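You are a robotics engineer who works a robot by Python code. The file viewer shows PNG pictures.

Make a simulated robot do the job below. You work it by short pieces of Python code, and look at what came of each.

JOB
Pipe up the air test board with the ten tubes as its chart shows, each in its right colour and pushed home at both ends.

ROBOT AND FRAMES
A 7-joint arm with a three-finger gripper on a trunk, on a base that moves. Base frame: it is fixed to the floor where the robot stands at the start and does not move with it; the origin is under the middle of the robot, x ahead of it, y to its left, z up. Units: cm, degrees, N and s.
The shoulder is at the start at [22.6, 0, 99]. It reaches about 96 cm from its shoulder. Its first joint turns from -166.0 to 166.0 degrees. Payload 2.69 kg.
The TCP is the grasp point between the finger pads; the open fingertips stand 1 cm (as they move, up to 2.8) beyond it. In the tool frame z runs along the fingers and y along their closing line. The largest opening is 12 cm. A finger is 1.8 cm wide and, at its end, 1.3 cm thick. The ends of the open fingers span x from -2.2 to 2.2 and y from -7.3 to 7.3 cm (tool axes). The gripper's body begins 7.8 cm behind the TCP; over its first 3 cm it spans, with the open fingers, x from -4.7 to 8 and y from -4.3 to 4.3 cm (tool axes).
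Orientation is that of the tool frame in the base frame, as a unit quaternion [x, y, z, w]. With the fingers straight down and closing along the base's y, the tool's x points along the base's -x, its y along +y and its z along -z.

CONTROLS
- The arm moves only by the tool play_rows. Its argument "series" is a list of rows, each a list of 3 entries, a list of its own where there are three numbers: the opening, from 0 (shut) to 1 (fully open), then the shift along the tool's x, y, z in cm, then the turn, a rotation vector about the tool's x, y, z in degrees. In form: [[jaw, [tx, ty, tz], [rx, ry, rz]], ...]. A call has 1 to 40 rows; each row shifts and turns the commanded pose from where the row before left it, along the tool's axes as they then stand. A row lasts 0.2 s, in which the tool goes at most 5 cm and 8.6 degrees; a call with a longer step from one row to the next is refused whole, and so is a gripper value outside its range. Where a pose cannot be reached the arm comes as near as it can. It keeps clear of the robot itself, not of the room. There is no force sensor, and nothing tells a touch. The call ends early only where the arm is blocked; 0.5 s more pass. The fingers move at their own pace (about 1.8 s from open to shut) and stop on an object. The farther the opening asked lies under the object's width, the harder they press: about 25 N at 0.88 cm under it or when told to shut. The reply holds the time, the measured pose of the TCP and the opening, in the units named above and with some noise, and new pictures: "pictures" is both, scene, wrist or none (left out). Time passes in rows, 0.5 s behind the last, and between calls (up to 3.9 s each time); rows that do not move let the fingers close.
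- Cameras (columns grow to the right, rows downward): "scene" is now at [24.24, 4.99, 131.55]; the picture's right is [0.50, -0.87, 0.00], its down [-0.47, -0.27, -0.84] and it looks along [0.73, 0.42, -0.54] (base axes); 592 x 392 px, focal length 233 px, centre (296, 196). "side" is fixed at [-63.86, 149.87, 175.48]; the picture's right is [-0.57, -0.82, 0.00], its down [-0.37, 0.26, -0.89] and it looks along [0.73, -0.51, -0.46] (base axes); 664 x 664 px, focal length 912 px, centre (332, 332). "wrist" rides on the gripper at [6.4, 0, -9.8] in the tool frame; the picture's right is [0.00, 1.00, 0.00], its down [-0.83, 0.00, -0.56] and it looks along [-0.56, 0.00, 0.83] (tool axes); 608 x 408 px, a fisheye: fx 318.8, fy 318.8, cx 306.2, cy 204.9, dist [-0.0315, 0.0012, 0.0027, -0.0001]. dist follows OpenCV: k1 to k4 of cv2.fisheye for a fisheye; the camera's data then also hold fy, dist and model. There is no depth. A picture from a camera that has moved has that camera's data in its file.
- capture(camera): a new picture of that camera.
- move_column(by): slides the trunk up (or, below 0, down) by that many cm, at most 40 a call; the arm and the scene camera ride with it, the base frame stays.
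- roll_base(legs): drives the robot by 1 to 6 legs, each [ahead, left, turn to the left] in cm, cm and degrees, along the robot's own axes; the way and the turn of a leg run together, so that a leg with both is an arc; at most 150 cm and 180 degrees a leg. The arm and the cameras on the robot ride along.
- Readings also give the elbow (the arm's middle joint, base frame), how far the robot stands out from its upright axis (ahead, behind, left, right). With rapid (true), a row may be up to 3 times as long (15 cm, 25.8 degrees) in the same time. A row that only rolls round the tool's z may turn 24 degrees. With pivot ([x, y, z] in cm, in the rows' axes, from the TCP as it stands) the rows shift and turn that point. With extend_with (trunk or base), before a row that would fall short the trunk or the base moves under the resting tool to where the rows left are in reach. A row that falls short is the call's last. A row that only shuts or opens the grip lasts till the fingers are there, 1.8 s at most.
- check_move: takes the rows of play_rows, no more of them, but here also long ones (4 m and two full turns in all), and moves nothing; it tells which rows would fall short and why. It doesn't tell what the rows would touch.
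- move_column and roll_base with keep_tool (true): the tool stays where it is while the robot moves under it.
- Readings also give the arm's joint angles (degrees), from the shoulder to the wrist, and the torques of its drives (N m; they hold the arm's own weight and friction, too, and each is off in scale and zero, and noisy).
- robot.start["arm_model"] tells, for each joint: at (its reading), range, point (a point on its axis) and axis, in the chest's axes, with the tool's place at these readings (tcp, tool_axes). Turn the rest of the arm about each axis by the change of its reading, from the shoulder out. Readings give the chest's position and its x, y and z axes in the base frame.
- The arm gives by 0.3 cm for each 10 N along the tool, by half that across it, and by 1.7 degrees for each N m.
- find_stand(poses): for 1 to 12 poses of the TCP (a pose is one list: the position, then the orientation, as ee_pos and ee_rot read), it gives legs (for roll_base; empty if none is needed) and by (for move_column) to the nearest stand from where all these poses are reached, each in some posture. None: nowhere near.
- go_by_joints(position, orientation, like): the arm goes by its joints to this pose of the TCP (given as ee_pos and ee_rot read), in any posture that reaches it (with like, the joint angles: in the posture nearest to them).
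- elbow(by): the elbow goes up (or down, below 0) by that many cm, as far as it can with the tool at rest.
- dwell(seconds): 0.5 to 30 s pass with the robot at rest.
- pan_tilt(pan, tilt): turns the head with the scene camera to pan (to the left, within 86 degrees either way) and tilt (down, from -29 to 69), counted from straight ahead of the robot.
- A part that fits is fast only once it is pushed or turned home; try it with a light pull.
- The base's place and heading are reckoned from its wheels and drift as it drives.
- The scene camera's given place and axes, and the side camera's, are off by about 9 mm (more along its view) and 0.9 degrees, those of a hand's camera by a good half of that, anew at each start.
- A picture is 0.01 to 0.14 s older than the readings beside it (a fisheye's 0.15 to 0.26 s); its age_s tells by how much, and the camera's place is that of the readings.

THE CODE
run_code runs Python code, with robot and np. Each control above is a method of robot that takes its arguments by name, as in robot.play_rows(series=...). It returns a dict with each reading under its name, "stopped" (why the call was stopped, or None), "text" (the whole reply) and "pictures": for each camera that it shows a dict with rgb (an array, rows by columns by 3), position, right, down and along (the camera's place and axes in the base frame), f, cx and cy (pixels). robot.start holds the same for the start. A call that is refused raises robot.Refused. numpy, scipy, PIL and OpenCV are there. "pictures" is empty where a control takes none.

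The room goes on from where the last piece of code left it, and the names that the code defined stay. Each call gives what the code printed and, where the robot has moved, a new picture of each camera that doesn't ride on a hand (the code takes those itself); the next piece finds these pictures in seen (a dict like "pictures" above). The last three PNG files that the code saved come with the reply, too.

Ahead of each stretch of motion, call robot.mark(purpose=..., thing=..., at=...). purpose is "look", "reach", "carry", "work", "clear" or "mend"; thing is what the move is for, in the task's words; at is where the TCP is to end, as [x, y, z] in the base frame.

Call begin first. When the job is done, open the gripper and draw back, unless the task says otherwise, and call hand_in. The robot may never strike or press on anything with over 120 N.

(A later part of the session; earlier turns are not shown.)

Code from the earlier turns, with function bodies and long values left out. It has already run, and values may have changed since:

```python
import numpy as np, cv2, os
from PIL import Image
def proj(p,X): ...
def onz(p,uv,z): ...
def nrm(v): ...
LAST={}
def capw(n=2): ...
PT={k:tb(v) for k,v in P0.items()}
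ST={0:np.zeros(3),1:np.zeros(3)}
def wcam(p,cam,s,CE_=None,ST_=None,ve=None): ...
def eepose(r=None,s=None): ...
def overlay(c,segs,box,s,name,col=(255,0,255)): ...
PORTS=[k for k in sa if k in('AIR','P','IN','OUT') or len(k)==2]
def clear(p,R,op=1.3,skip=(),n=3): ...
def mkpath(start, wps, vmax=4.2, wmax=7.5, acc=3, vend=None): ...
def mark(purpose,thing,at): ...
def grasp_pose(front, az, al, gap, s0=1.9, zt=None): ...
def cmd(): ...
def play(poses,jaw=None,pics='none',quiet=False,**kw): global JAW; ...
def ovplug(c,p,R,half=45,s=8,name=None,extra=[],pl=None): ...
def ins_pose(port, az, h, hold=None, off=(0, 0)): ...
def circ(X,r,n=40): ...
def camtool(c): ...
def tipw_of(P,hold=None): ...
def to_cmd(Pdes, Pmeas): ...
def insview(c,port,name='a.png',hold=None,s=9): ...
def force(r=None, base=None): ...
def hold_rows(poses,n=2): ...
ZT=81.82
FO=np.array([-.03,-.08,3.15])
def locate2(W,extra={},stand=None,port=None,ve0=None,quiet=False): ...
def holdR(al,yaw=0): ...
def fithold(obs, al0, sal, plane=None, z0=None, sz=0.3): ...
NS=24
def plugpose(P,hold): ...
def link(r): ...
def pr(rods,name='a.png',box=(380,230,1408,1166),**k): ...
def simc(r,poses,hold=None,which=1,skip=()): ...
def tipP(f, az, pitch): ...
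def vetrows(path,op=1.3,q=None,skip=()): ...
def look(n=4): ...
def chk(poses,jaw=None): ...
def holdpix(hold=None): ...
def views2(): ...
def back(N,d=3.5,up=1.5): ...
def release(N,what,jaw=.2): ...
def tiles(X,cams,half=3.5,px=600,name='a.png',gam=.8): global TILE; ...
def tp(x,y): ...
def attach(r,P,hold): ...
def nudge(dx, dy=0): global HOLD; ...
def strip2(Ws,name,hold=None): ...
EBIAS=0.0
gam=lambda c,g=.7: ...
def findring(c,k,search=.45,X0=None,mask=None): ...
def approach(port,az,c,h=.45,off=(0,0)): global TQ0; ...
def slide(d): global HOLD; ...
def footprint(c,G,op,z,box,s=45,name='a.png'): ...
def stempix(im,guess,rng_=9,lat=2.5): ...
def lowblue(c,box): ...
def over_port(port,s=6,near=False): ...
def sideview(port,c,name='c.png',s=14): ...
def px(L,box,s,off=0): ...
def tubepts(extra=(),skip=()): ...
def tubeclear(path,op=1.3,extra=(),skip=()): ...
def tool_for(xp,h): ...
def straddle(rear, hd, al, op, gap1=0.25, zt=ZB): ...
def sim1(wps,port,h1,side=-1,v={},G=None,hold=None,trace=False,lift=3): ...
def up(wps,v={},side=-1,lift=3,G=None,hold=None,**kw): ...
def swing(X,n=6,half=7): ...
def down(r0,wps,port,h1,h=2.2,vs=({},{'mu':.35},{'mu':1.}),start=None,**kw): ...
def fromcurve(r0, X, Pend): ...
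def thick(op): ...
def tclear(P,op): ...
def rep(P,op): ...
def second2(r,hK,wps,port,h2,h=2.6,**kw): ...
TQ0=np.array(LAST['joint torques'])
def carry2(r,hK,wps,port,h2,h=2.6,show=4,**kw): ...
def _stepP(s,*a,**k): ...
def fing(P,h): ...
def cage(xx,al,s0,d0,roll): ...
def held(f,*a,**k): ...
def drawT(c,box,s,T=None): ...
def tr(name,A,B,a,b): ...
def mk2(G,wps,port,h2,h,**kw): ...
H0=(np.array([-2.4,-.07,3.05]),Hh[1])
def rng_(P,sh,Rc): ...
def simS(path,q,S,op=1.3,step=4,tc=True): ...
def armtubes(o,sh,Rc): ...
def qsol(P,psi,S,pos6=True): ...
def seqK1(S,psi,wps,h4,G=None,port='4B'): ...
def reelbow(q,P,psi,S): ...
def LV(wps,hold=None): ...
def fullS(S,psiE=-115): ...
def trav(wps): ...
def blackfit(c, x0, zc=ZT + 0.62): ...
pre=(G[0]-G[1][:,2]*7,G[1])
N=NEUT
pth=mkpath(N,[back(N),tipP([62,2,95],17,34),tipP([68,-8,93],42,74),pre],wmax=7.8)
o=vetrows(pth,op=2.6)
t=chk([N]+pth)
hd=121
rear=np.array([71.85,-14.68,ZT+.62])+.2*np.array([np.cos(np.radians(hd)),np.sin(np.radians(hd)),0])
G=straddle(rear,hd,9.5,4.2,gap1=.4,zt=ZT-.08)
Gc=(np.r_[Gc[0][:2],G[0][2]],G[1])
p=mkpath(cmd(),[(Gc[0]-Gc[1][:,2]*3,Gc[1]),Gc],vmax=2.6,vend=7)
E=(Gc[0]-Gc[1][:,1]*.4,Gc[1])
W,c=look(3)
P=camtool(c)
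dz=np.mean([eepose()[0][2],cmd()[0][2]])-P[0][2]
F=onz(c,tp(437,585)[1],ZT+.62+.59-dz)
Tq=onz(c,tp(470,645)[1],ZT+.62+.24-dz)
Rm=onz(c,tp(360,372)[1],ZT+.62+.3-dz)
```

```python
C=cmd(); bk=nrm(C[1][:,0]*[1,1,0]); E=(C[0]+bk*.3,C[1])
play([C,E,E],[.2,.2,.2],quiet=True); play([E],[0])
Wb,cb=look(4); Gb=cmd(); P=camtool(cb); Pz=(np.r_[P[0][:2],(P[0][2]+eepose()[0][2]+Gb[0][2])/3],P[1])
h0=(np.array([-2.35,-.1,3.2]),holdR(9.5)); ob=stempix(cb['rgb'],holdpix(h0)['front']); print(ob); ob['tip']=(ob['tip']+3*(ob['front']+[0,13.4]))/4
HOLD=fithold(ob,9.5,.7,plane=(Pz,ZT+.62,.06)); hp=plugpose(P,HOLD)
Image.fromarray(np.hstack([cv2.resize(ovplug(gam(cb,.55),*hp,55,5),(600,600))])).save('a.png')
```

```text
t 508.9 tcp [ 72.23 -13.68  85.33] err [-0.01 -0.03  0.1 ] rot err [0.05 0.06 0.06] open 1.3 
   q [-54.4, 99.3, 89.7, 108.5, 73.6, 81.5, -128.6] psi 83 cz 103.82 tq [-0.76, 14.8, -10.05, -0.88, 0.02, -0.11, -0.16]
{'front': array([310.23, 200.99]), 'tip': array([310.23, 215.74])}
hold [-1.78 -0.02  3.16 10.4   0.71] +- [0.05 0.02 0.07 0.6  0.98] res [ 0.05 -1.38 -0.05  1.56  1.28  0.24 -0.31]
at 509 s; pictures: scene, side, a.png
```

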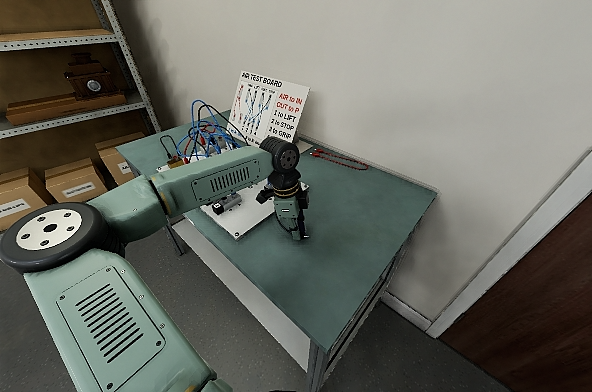

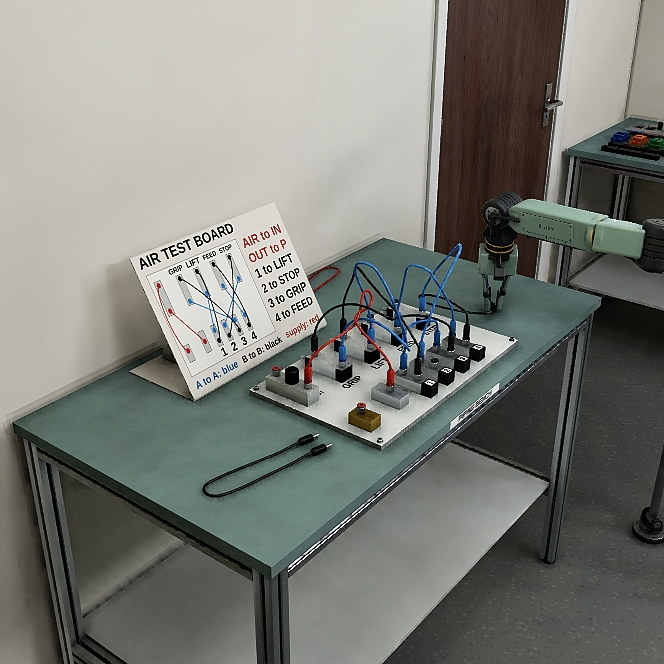

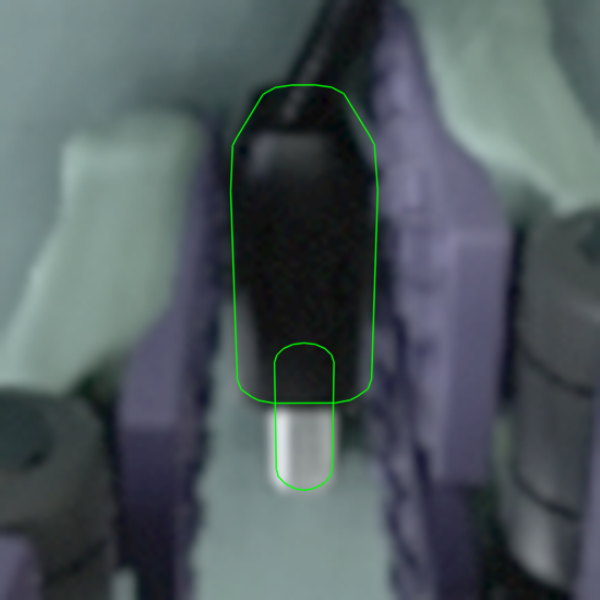

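```python
HOLD=(HOLD[0],holdR(9.7,.5)); HOLD2=HOLD
HOLD=H0; r0,_=sim1([([70,-13,106],6,27),([66,0,96],13,10)],'4B',18,-1,{'mu':.5},grasp_pose([72,-22,82.44],-175,9.5,.03,2.35),H0); HOLD=HOLD2
cS,cD=views2()
r1,hK=held(attach,r0,Gb,HOLD); print(np.round(r1.pts()[:NS+1:2]).astype(int).tolist())
out={}
for nm,wps in [('hi',[([77,-14,95],100,60),([85,-8,105],88,20),([88,4,103],88,5),([87.5,13,94],88,0)]),('mid',[([78,-13,92],100,60),([86,-6,98],88,20),([88,5,96],88,5),([87.5,13,92],88,0)])]:
    print(nm); out[nm],path=held(carry2,r1,hK,wps,'FB',88,h=2,show=100)
pr(list(out.values()))
```

```text
{'mu': 0.5} free end front [ 72.  -19.   82.5] az -97 el -0 (12.35, 'cam', 'SAplug') (-67, -39)
[[66, 11, 90], [68, 10, 93], [71, 8, 93], [74, 6, 92], [77, 5, 90], [80, 5, 88], [81, 4, 85], [78, 2, 83], [75, 0, 83], [73, -3, 83], [71, -6, 83], [71, -10, 82], [72, -13, 82]]
hi
   3 d 24 [[68, 10, 93], [73, 7, 93], [77, 5, 90], [81, 4, 86], [78, 2, 84], [74, -1, 87], [72, -5, 90], [72, -10, 91]]
(85, -102) apex [82.  5. 86.] minz 86.2 E 1012 tw -82 [[66, 11, 90], [70, 10, 93], [75, 9, 91], [78, 6, 88], [82, 5, 86], [82, 10, 87], [81, 15, 89], [84, 18, 92], [87, 15, 90]]
  end q [ -21.  105.  121.   79.  148.   85. -115.] psi 56 min margin 0.3 max step 7 arm (11.4, 'table') err 0.02
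  rows 22 hand ((0.79, 'pair', 'table'), 0) psi [83, 82, 77, 71, 64, 64, 62, 58, 56, 56, 56]
  tubes {'R1': (17.5, 20, 'single'), 'GA': (15.1, 21, 'single'), 'GB': (17.3, 20, 'single'), 'LA': (10.9, 21, 'single'), 'LB': (9.5, 21, 'single'), 'FA': (5.2, 21, 'single'), 'SA': (2.5, 21, 'box')}
mid
   3 d 24 [[68, 10, 92], [73, 7, 92], [77, 5, 90], [81, 4, 86], [78, 2, 83], [74, 0, 86], [72, -5, 89], [73, -10, 90]]
(63, -68) apex [82.  5. 86.] minz 86.2 E 1046 tw -49 [[66, 11, 90], [70, 10, 93], [75, 9, 91], [78, 6, 88], [82, 5, 86], [82, 9, 88], [81, 14, 91], [84, 16, 94], [87, 15, 90]]
  end q [ -19.  109.  128.   79.  142.   83. -119.] psi 49 min margin 0.0 max step 8 arm (11.7, 'table') err 0.02
  rows 20 hand ((0.8, 'pair', 'table'), 0) psi [83, 82, 77, 71, 64, 58, 54, 51, 49, 49]
  tubes {'R1': (17.5, 19, 'single'), 'GA': (15.1, 19, 'single'), 'GB': (17.3, 19, 'single'), 'LA': (10.9, 19, 'single'), 'LB': (9.5, 19, 'single'), 'FA': (5.2, 19, 'single'), 'SA': (2.5, 19, 'box')}
at 509 s; pictures: a.png
```

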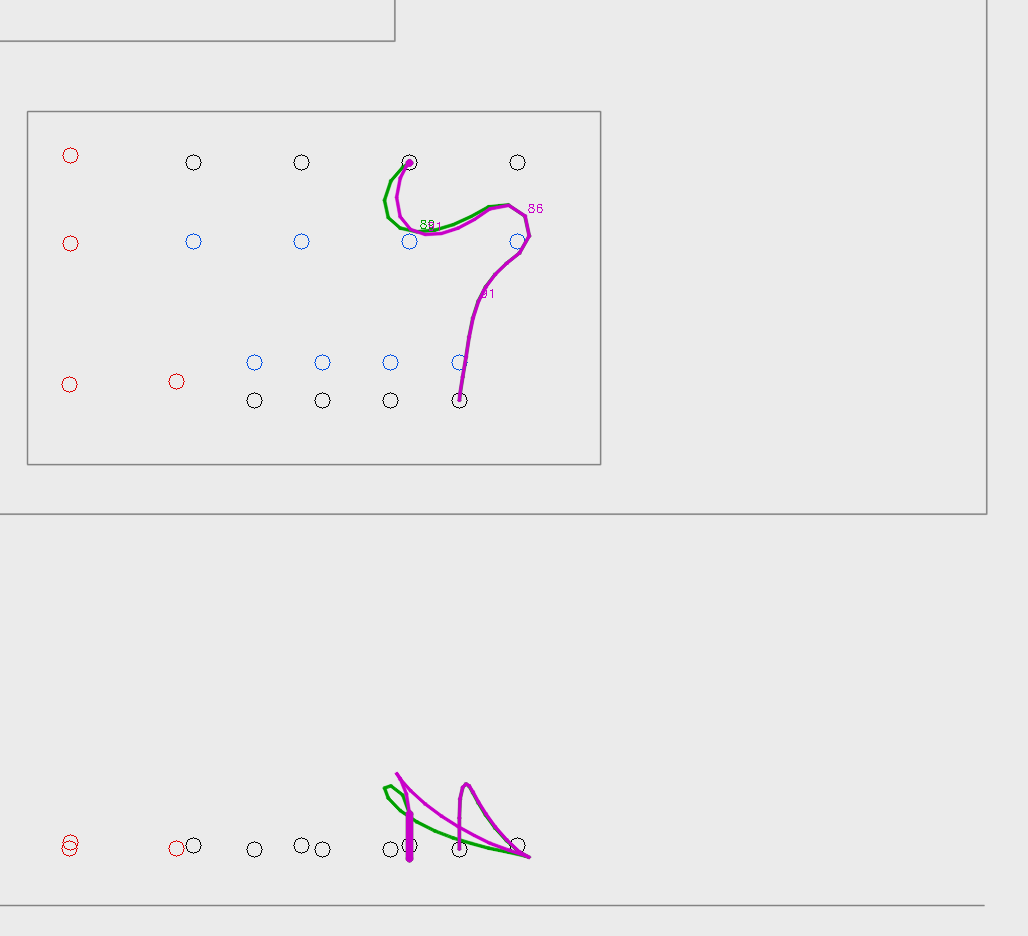

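```python
best=None
for wps in [[([78,-13,90],90,60),([85,-6,94],72,25),([88,4,94],80,6),([87.5,13,91.5],87,0)],[([79,-13,89],85,60),([86,-6,93],62,25),([89,4,93],76,5),([87.6,13,91],86,0)],[([80,-13,88],90,65),([88,-5,92],75,25),([89,5,92],84,5),([87.6,13,90.7],88,0)]]:
    L=(Gb[0]+[0,0,2.5],Gb[1]); path=mkpath(Gb,[L]+LV(wps,HOLD)+[ins_pose('FB',88,2)],wmax=7.8,vend=5); o=vetrows(path); tubeclear(path); print([round(x[2]) for x in o])
    r2=r1.copy(); r2.log=[]; held(simc,r2,path+[ins_pose('FB',88,-1.5)],hK,2); print(link(r2),np.round(r2.pts()[:NS+1:3]).astype(int).tolist())
    m=min(x[2] for x in o)
    if best is None or m>best[0]: best=(m,path)
```

```text
end q [ -20.  107.  124.   79.  146.   84. -117.] psi 53 min margin 3.0 max step 8 arm (11.5, 'table') err 0.02
  rows 21 hand ((0.82, 'pair', 'table'), 0) psi [83, 81, 77, 73, 68, 64, 59, 55, 53, 53, 53]
  tubes {'R1': (17.5, 20, 'single'), 'GA': (15.1, 20, 'single'), 'GB': (17.3, 20, 'single'), 'LA': (10.9, 20, 'single'), 'LB': (9.5, 20, 'single'), 'FA': (5.2, 20, 'single'), 'SA': (2.5, 20, 'box')}
[24, 23, 20, 18, 16, 14, 12, 10, 8, 6, 5, 3, 3, 4, 6, 8, 11, 13, 15, 17, 17]
(11, -18) [[66, 11, 90], [69, 10, 93], [75, 10, 92], [77, 7, 87], [80, 4, 86], [81, 9, 88], [80, 14, 90], [84, 17, 93], [87, 15, 90]]
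  end q [ -22.  105.  120.   79.  149.   86. -114.] psi 57 min margin 6.1 max step 9 arm (11.4, 'table') err 0.02
  rows 22 hand ((0.84, 'pair', 'table'), 0) psi [83, 81, 78, 74, 70, 67, 64, 60, 58, 57, 57]
  tubes {'R1': (17.5, 21, 'single'), 'GA': (15.1, 21, 'single'), 'GB': (17.3, 21, 'single'), 'LA': (10.9, 21, 'single'), 'LB': (9.5, 21, 'single'), 'FA': (5.2, 21, 'single'), 'SA': (2.5, 21, 'box')}
[24, 23, 20, 18, 17, 15, 14, 12, 10, 9, 8, 7, 6, 6, 7, 9, 11, 14, 16, 16, 15, 15]
(-20, 18) [[66, 11, 90], [70, 10, 93], [74, 9, 91], [77, 7, 86], [80, 4, 85], [81, 8, 88], [80, 13, 90], [83, 16, 93], [87, 15, 90]]
  end q [ -20.  108.  126.   79.  144.   84. -118.] psi 51 min margin 5.7 max step 7 arm (11.6, 'table') err 0.01
  rows 21 hand ((0.8, 'pair', 'table'), 0) psi [83, 82, 79, 75, 70, 65, 59, 55, 52, 51, 51]
  tubes {'R1': (17.5, 20, 'single'), 'GA': (15.1, 20, 'single'), 'GB': (17.3, 20, 'single'), 'LA': (10.9, 20, 'single'), 'LB': (9.5, 20, 'single'), 'FA': (5.2, 20, 'single'), 'SA': (2.5, 20, 'box')}
[24, 23, 21, 19, 18, 16, 15, 13, 11, 9, 7, 6, 6, 6, 8, 10, 12, 14, 15, 16, 16]
(-23, 21) [[66, 11, 90], [70, 10, 93], [74, 9, 91], [77, 7, 86], [80, 4, 85], [81, 8, 88], [80, 13, 90], [84, 16, 93], [87, 15, 90]]
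at 509 s; pictures: none, as the robot has not moved
```

```python
path=best[1]; t=chk(path); print(t)
if 'every' in t:
    mark('carry','black tube end to FEED B',ins_pose('FB',88,-1.5)[0]); play(hold_rows(path),0)
    W,c=over_port('FB'); sideview('FB',c)
```

```text
every row is in reach
t 513.8 tcp [87.21 12.29 93.31] err [-0.05 -0.17  0.22] rot err [-0.36  0.01  0.28] open 1.3 
   q [-23.4, 102.8, 116.4, 79.1, 151.8, 87.2, -111.7] psi 61 cz 103.54 tq [-0.68, 22.52, -9.5, -2.41, 1.69, 0.63, -0.18]
no marks seen
  FB ncc 0.80 [-0.28 -0.28]
seen ['FB'] corr [ 0.23 -0.19  0.01  0.08  0.09 -0.01] res 0.02
tip rel FB [ 0.09 -0.16  2.13] axis [-0.  0. -1.]
stem seen minus model {'front': array([-0.12,  0.5 ]), 'tip': array([ 0.01, -0.06])}
at 514 s; pictures: scene, side, b.png, a.png, c.png
```

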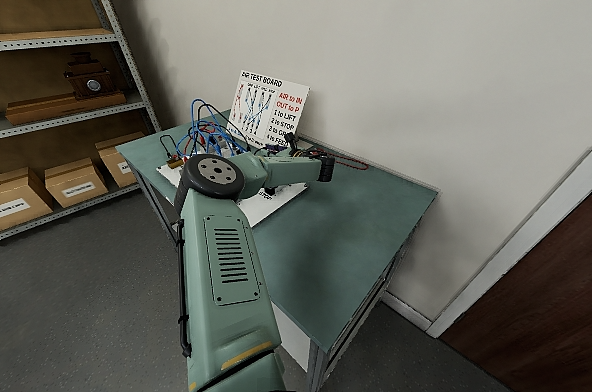

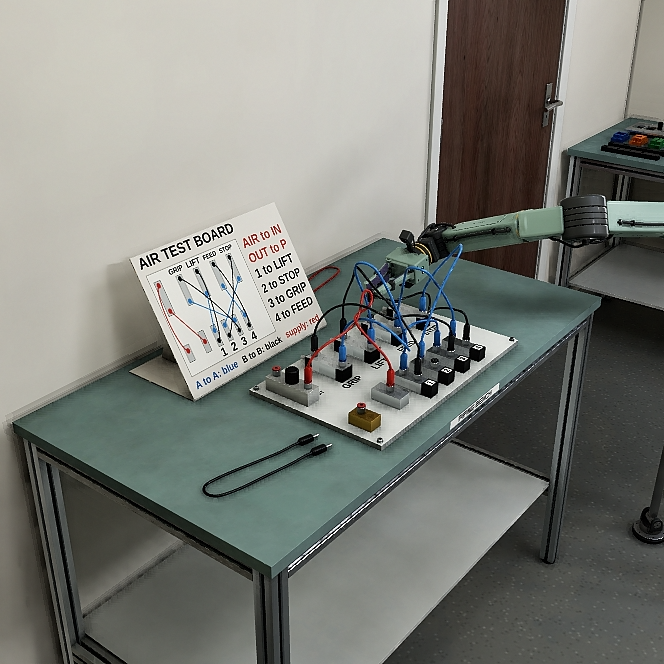

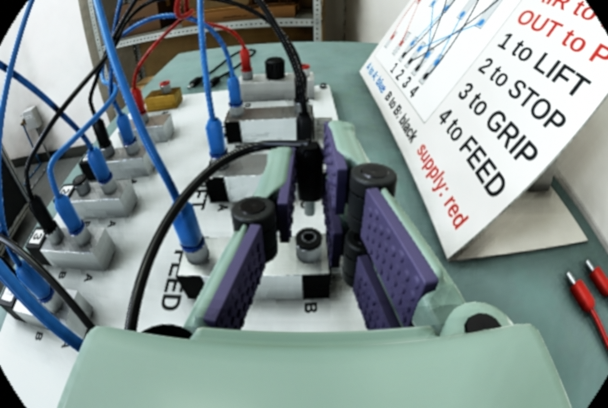

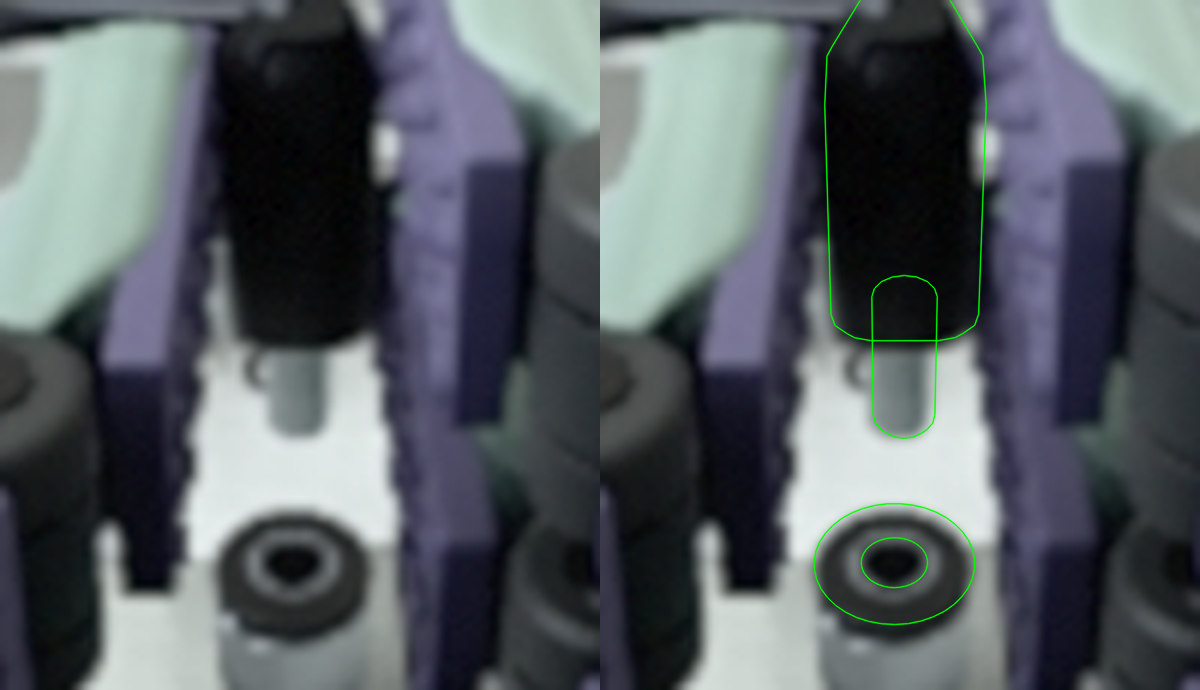

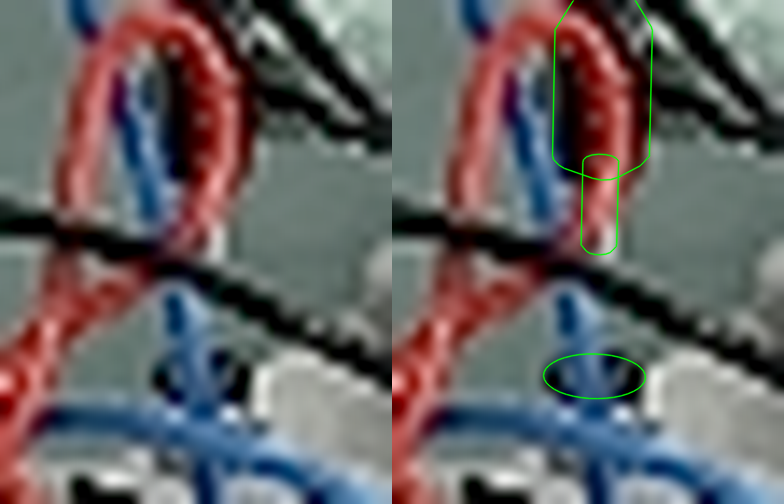

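```python
nudge(-.5,.1); slide(.07)
mark('work','push black tube end home in FEED B',ins_pose('FB',88,-1.5)[0])
W,c,ok=approach('FB',88,c); t=tipw_of(camtool(c))[0]-PT['FB']; print(ok,t)
if ok and np.linalg.norm(t[:2])<.22:
    EFREE=np.clip(eepose()[0][2]-cmd()[0][2],-.25,.25)*.5+EBIAS*.5
    C=cmd(); B=C[0]-t*[1,1,0]; ds=np.linspace(0,t[2]+.8,4)[1:]
    play([(B-[0,0,d],C[1]) for d in ds]+[(B-[0,0,ds[-1]],C[1])],quiet=True); print('entered: F',force(base=TQ0),eepose()[0]-cmd()[0]); Wa=capw(2); strip2([W,Wa],'b.png')
```

```text
HOLD [-1.74 -0.05  3.1 ]
home clearance [(-0.21, 'pair', 'FB'), (0.48, 'panel', 'cylS'), (0.86, 'panel', 'SB')]
no marks seen
  FB ncc 0.60 [-0.15 -0.25]
no marks seen
tip rel FB [-0.04 -0.12  0.32] axis [-0.01  0.   -1.  ]
False [-0.04 -0.12  0.32]
at 515 s; pictures: scene, side, a.png
```

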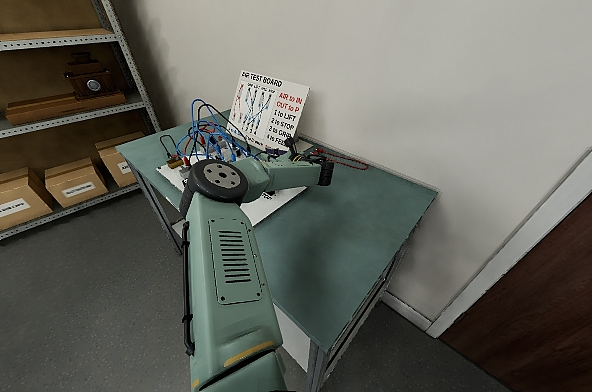

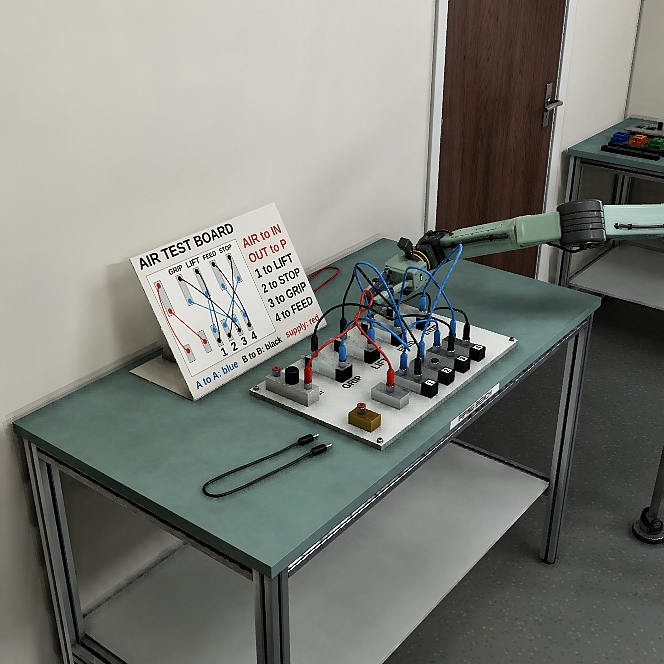

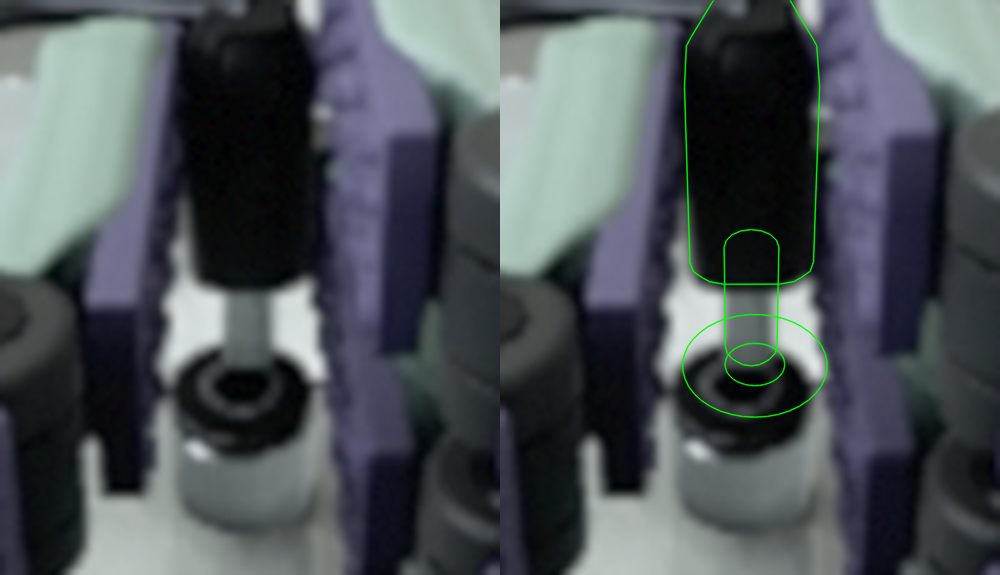

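```python
c0=wcam(W,'wrist',max(ST)); h=findring(c0,'FB',.7,mask=-.1); print(h)
c,o=locate2(W,extra={'FB':h[0]},port='FB'); insview(gam(c),'FB','a.png',s=5); sideview('FB',c)
```

```text
(array([307.43, 219.88]), 0.8975332975387573, array([-0.18, -0.35,  0.  ]))
seen ['FB'] corr [ 0.14 -0.23  0.01  0.08  0.06 -0.  ] res 0.01
tip rel FB [0.13 0.06 0.5 ] axis [-0.  0. -1.]
at 515 s; pictures: a.png, c.png
```

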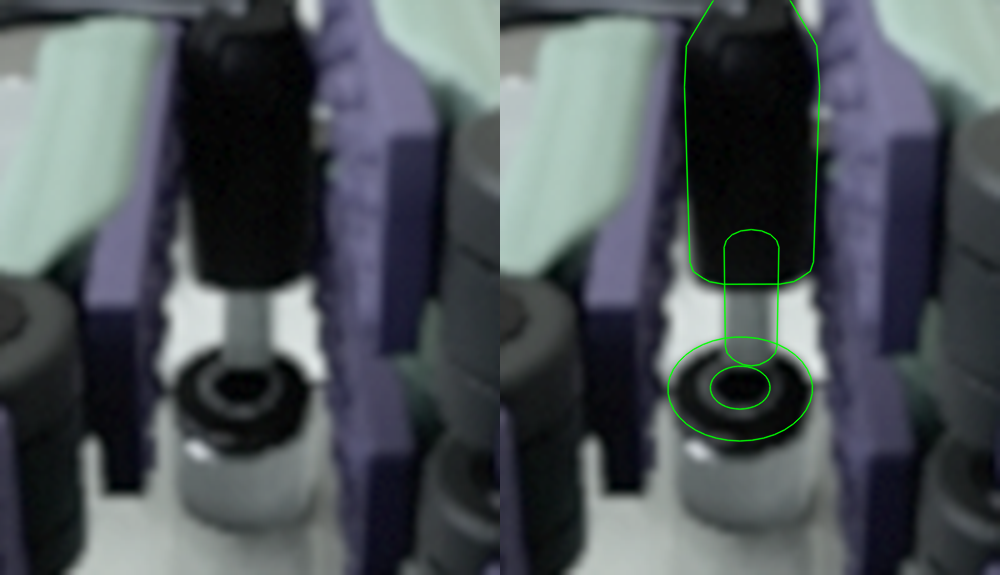

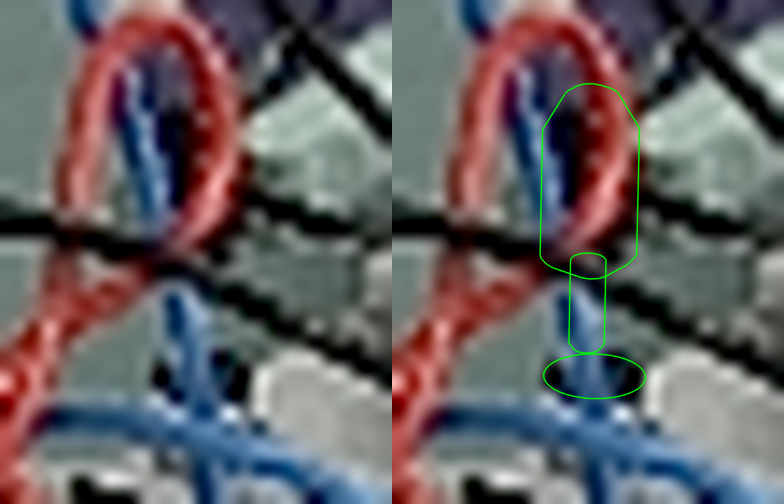

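```python
t=np.array([.08,.05,.5])
EFREE=np.clip(eepose()[0][2]-cmd()[0][2],-.25,.25)*.5+EBIAS*.5
C=cmd(); B=C[0]-t*[1,1,0]; ds=np.linspace(0,t[2]+.85,4)[1:]
play([(B-[0,0,d],C[1]) for d in ds]+[(B-[0,0,ds[-1]],C[1])],quiet=True); print('entered: F',force(base=TQ0),eepose()[0]-cmd()[0],EFREE); Wa=capw(2); strip2([W,Wa],'b.png')
```

```text
entered: F [ 0.39 -2.09 19.62] [ 0.14 -0.21  1.29] 0.025784890172865005
at 516 s; pictures: scene, side, b.png
```

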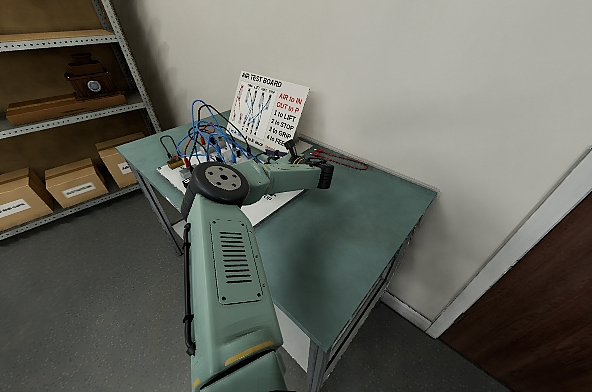

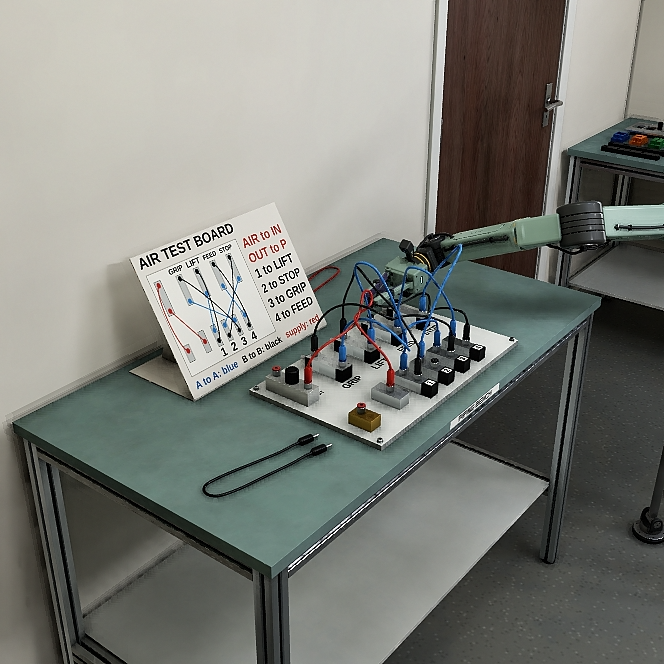

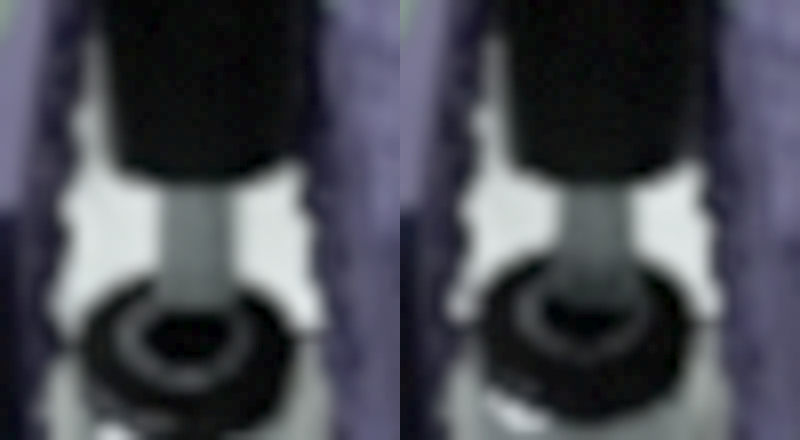

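```python
C=cmd(); f=nrm(C[1][:,2]*[1,1,0])
mark('mend','black tube end into FEED B',ins_pose('FB',88,-1.5)[0])
play([(C[0]+[0,0,.8],C[1]),(C[0]+[0,0,1.4],C[1]),(C[0]+[0,0,1.5]-f*.3,C[1]),(C[0]+[0,0,1.5]-f*.3,C[1])]); TQ0=np.array(LAST['joint torques'])
W=capw(4); c0=wcam(W,'wrist',max(ST)); h=findring(c0,'FB',.7,mask=-.1); print(h, tipw_of(camtool(c0))[0]-PT['FB'], tipw_of(eepose())[0]-PT['FB'],tipw_of(cmd())[0]-PT['FB']); strip2([Wa,W],'b.png')
```

```text
t 517.2 tcp [87.26 12.19 91.76] err [ 0.14 -0.14  0.24] rot err [-0.37 -0.1  -0.06] open 1.3 
   q [-23.0, 101.1, 116.7, 78.5, 152.8, 87.7, -112.9] psi 62 cz 103.52 tq [-0.58, 21.81, -9.29, -3.24, 1.78, 0.82, -0.25]
(array([311.05, 216.61]), 0.6191874742507935, array([ 0.03, -0.48,  0.  ])) [-0.06 -0.56  0.39] [-0.01 -0.34  0.7 ] [-0.18 -0.19  0.47]
at 517 s; pictures: scene, side, b.png
```

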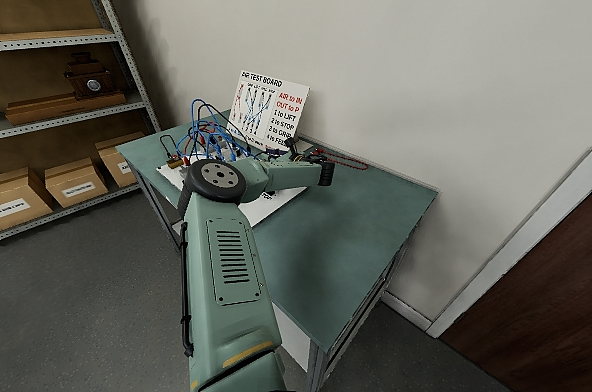

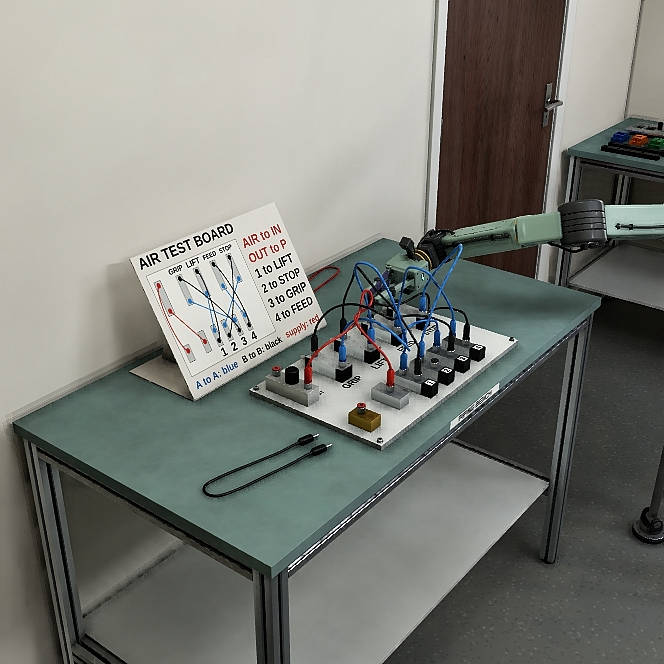

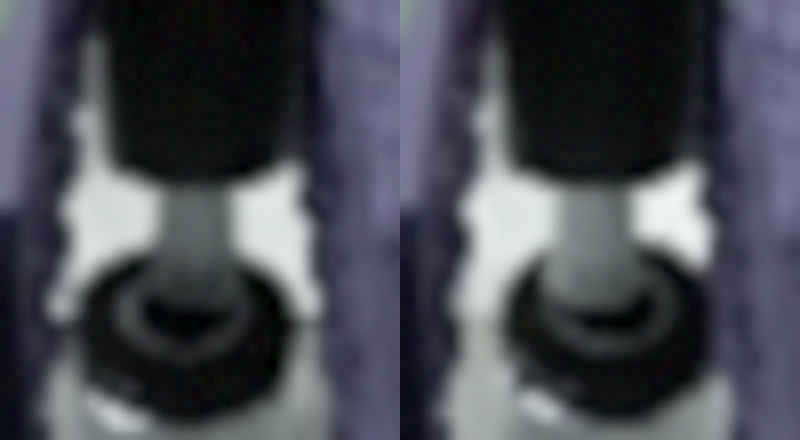

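```python
C=cmd(); B=C[0]+C[1][:,1]*.11+f*.04
play([(B,C[1]),(B-[0,0,.4],C[1]),(B-[0,0,.85],C[1])],quiet=True); F=force(base=TQ0); print('entered: F',F,eepose()[0]-cmd()[0]); Wa=capw(2); strip2([W,Wa],'b.png')
```

```text
entered: F [-1.39 -0.1   6.12] [ 0.1  -0.05  0.48]
at 518 s; pictures: scene, side, b.png
```

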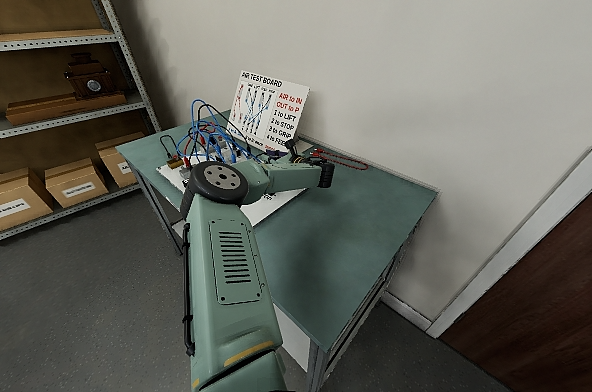

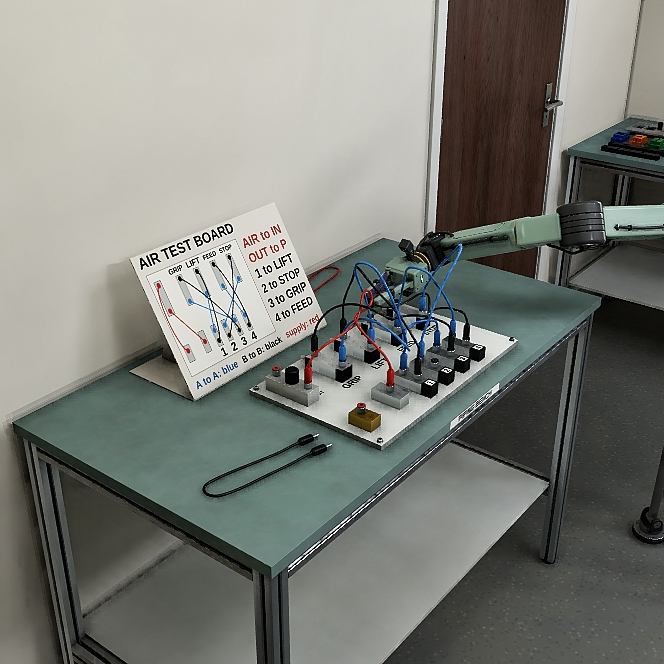

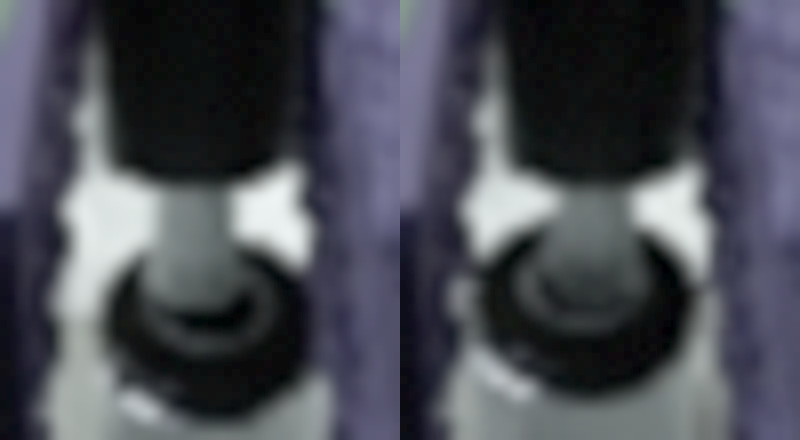

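```python
C=cmd(); B=C[0]-C[1][:,1]*.05
play([(B-[0,0,.25],C[1]),(B-[0,0,.5],C[1])],quiet=True); F=force(base=TQ0); print('entered: F',F,eepose()[0]-cmd()[0],eepose()[0]); Wb=capw(2); strip2([Wa,Wb],'b.png')
```

```text
entered: F [-0.65  0.44  5.42] [0.1  0.   0.42] [87.28 12.37 90.59]
at 519 s; pictures: scene, side, b.png
```

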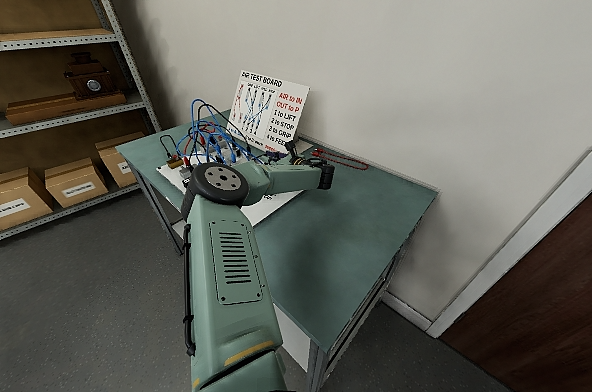

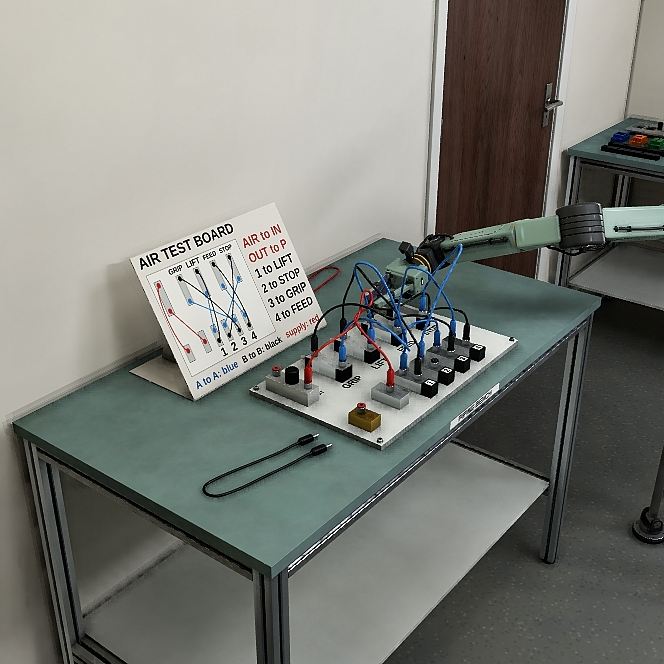

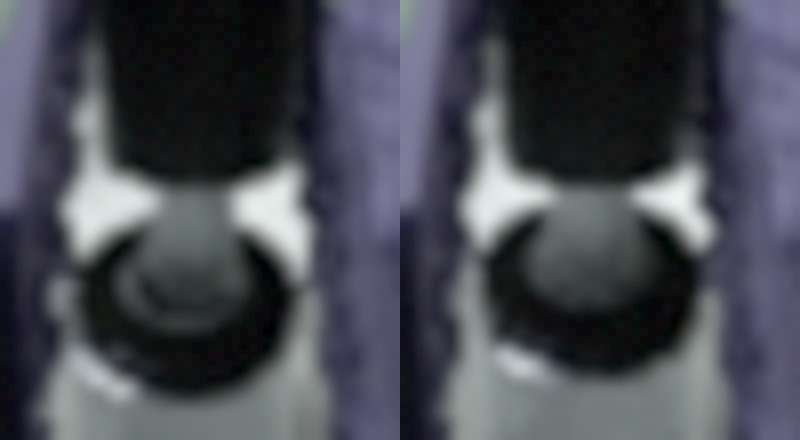

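```python
for nm,X in [('raised',W),('a',Wa),('b',Wb)]:
    c0=wcam(X,'wrist',max(ST)); P=camtool(c0); print(nm,'tip',np.round(tipw_of(P)[0]-PT['FB'],2),'tool',np.round(P[0],2),'pitch %.2f'%np.degrees(np.arcsin(P[1][2,2])),'ring px',np.round(proj(c0,PT['FB']),1),'t',X['t'])
Wc=capw(4); c0=wcam(Wc,'wrist',max(ST)); print('now tip',tipw_of(camtool(c0))[0]-PT['FB'],proj(c0,PT['FB']))
strip2([W,Wa,Wb,Wc],'b.png'); overlay(gam(c0),[circ(PT[k],.8) for k in PORTS],(0,0,608,408),2,'a.png')
print(clear(*camtool(c0),n=6)); cS,cD=views2(); tiles(np.array([85,6,89.]),[cS,cD],9,600,'c.png')
```

```text
raised tip [-0.06 -0.56  0.39] tool [87.23 11.97 91.45] pitch -9.91 ring px [310.3 210.6] t 517.2
a tip [-0.07 -0.36  0.05] tool [87.21 12.12 91.08] pitch -9.26 ring px [310.6 208.7] t 518.0
b tip [-0.11 -0.48 -0.66] tool [87.17 12.02 90.38] pitch -9.49 ring px [311.4 197.7] t 518.7
now tip [-0.11 -0.48 -0.66] [311.39 197.73]
[(0.4, 'pair', 'FB'), (1.41, 'panel', 'cylS'), (1.47, 'panel', 'SB'), (1.76, 'pair', 'cylF'), (2.0, 'box', 'SAplug'), (2.65, 'box', 'SA')]
at 519 s; pictures: b.png, a.png, c.png
```

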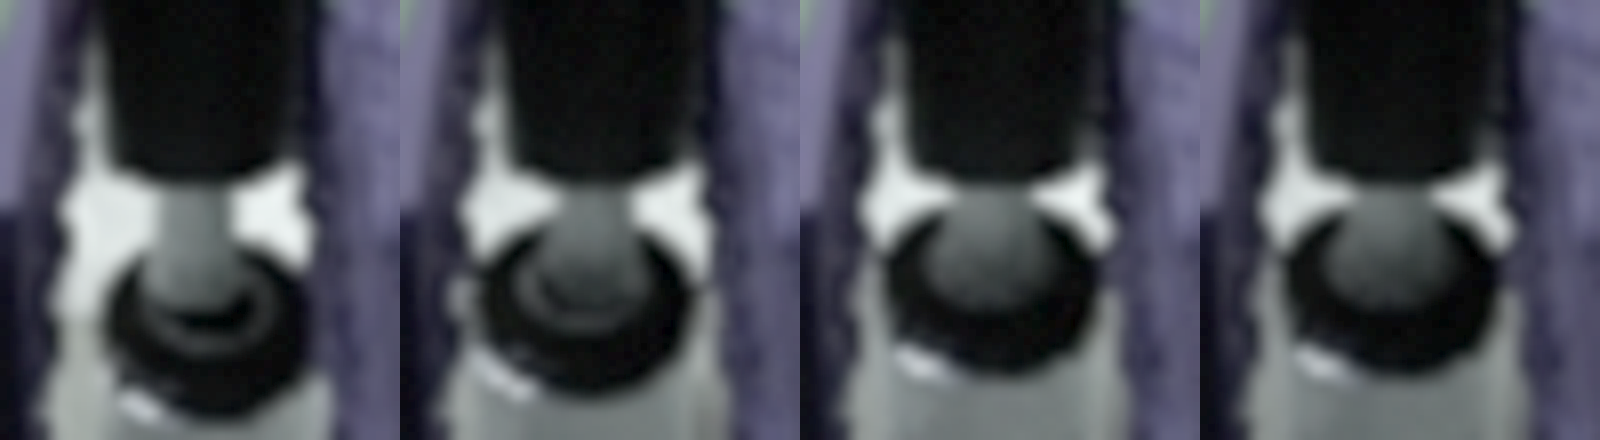

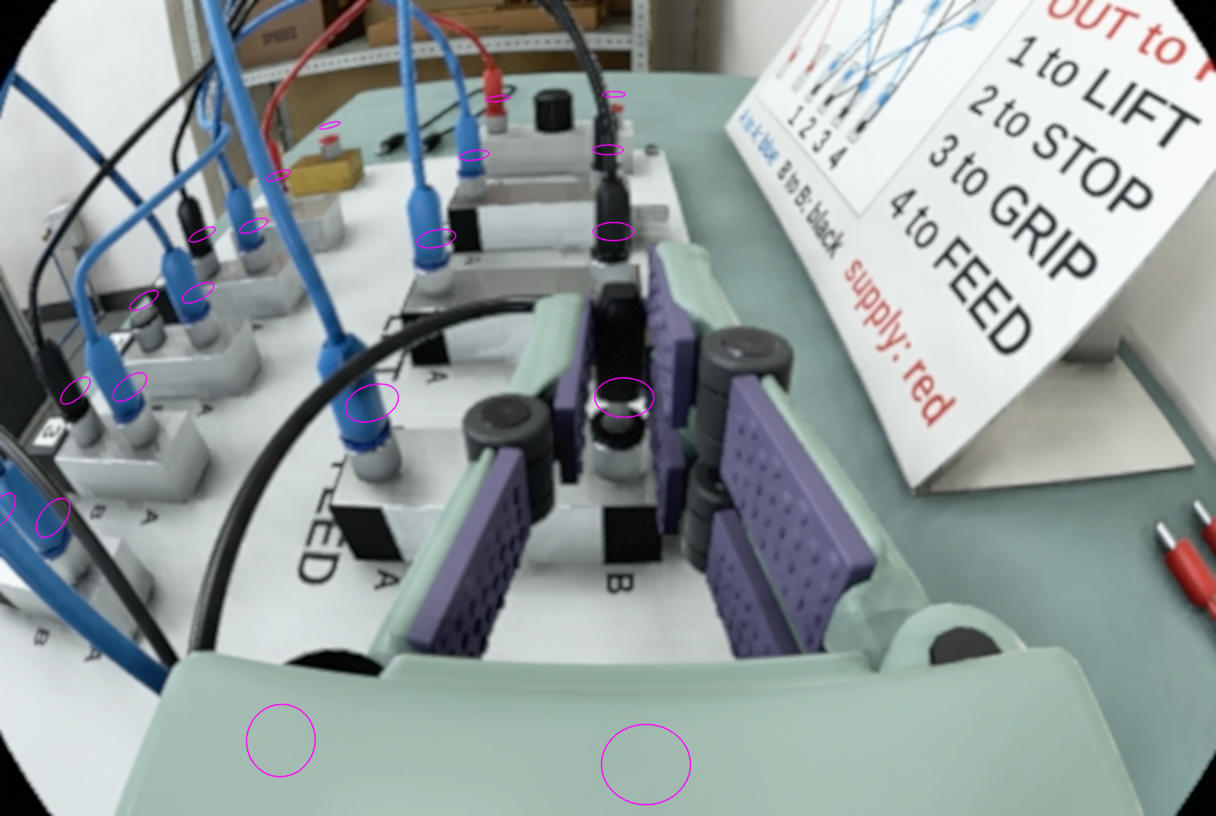

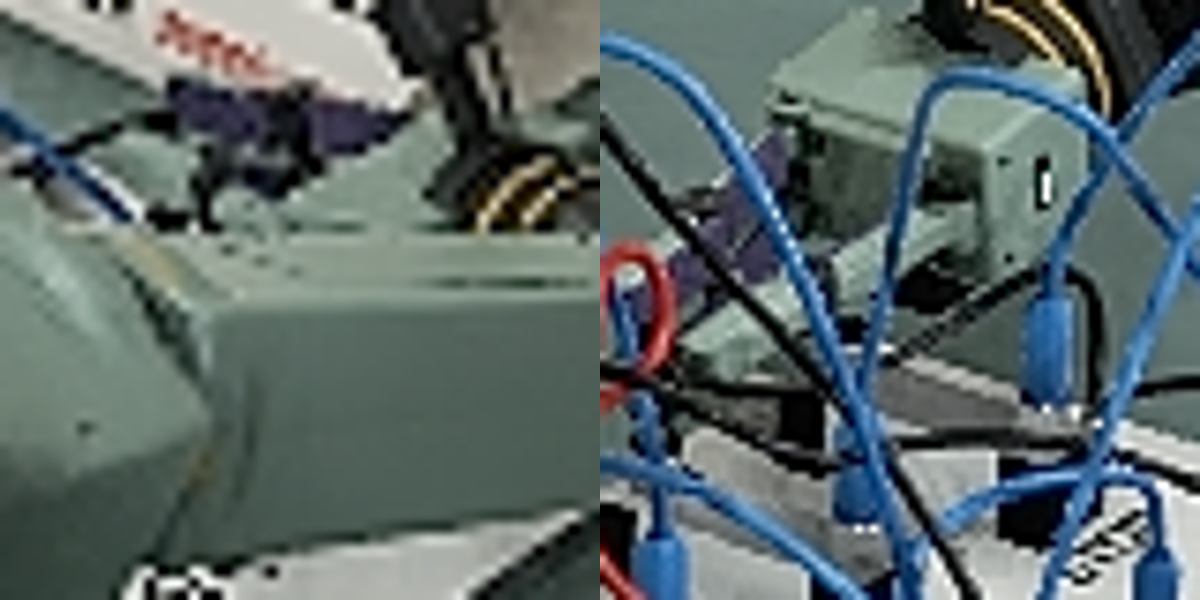

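```python
print(LAST['text'])
a=overlay(gam(cD),[circ(PT[k],.8) for k in PORTS],(270,290,500,430),5,None); Image.fromarray(a).save('a.png')
a=overlay(gam(cS),[circ(PT[k],.8) for k in PORTS],(140,90,340,240),5,None); Image.fromarray(a).save('b.png')
def match(Wa_,Wb_,X,h=9):
    ca=wcam(Wa_,'wrist',max(ST)); q=np.round(X).astype(int); T=Wa_['rgb'][q[1]-h:q[1]+h+1,q[0]-h:q[0]+h+1]; S_=Wb_['rgb'][q[1]-h-14:q[1]+h+15,q[0]-h-14:q[0]+h+15]
    m=cv2.matchTemplate(cv2.resize(S_,None,fx=4,fy=4,interpolation=cv2.INTER_CUBIC),cv2.resize(T,None,fx=4,fy=4,interpolation=cv2.INTER_CUBIC),cv2.TM_CCOEFF_NORMED); j=np.unravel_index(np.argmax(m),m.shape); return np.round([j[1]/4-14,j[0]/4-14],1),round(float(m.max()),2)
for nm,p in [('FA',(186,226)),('LA',(216,135)),('AIR',(165,76)),('knob',(276,55)),('3A',(66,212)),('B',(310,290)),('chart',(470,205))]:
    print(nm,'to a',match(Wc,Wa,np.array(p)),'to raised',match(Wc,W,np.array(p)))
```

```text
t: 518.7
ee_pos: [81.43, 37.61, 90.59]
ee_rot: [0.457, 0.61, 0.387, -0.518]
opening: 1.3
joint angles: [-22.5, 99.8, 117.4, 77.6, 153.9, 87.8, -113.8]
joint torques: [-0.03, 18.54, -7.59, -1.9, 0.53, 0.01, -0.24]
elbow: [56.55, 3.68, 108.16]
joints allow a turn about the tool's z of: [300.0, -60.0]
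trunk travel left (down, up): [-61.3, 0.0]
robot x, y, heading: [41.48, -52.15, 63.9]
stands out: [101.8, 30.6, 30.6, 30.6]
chest position: [47.0, -40.98, 103.53]
chest axes: [[0.4398, 0.8981, 0.0005], [-0.8981, 0.4398, 0.0001], [-0.0002, -0.0004, 1.0]]
head pan, tilt: [-3.0, 40.0]
FA to a (array([-0.8,  2.8]), 0.98) to raised (array([3.2, 6. ]), 0.96)
LA to a (array([-0.8,  1. ]), 0.97) to raised (array([1.5, 3. ]), 0.97)
AIR to a (array([-0.5, -0.8]), 0.99) to raised (array([0. , 0.2]), 0.99)
knob to a (array([-0.5, -1.2]), 0.97) to raised (array([ 0.2, -0.5]), 0.98)
3A to a (array([0.5, 2. ]), 0.99) to raised (array([3. , 4.5]), 0.97)
B to a (array([-0.8,  1.5]), 0.98) to raised (array([2.8, 3.2]), 0.98)
chart to a (array([-0.5,  0.8]), 0.99) to raised (array([0.5, 2.2]), 0.99)
at 519 s; pictures: a.png, b.png
```

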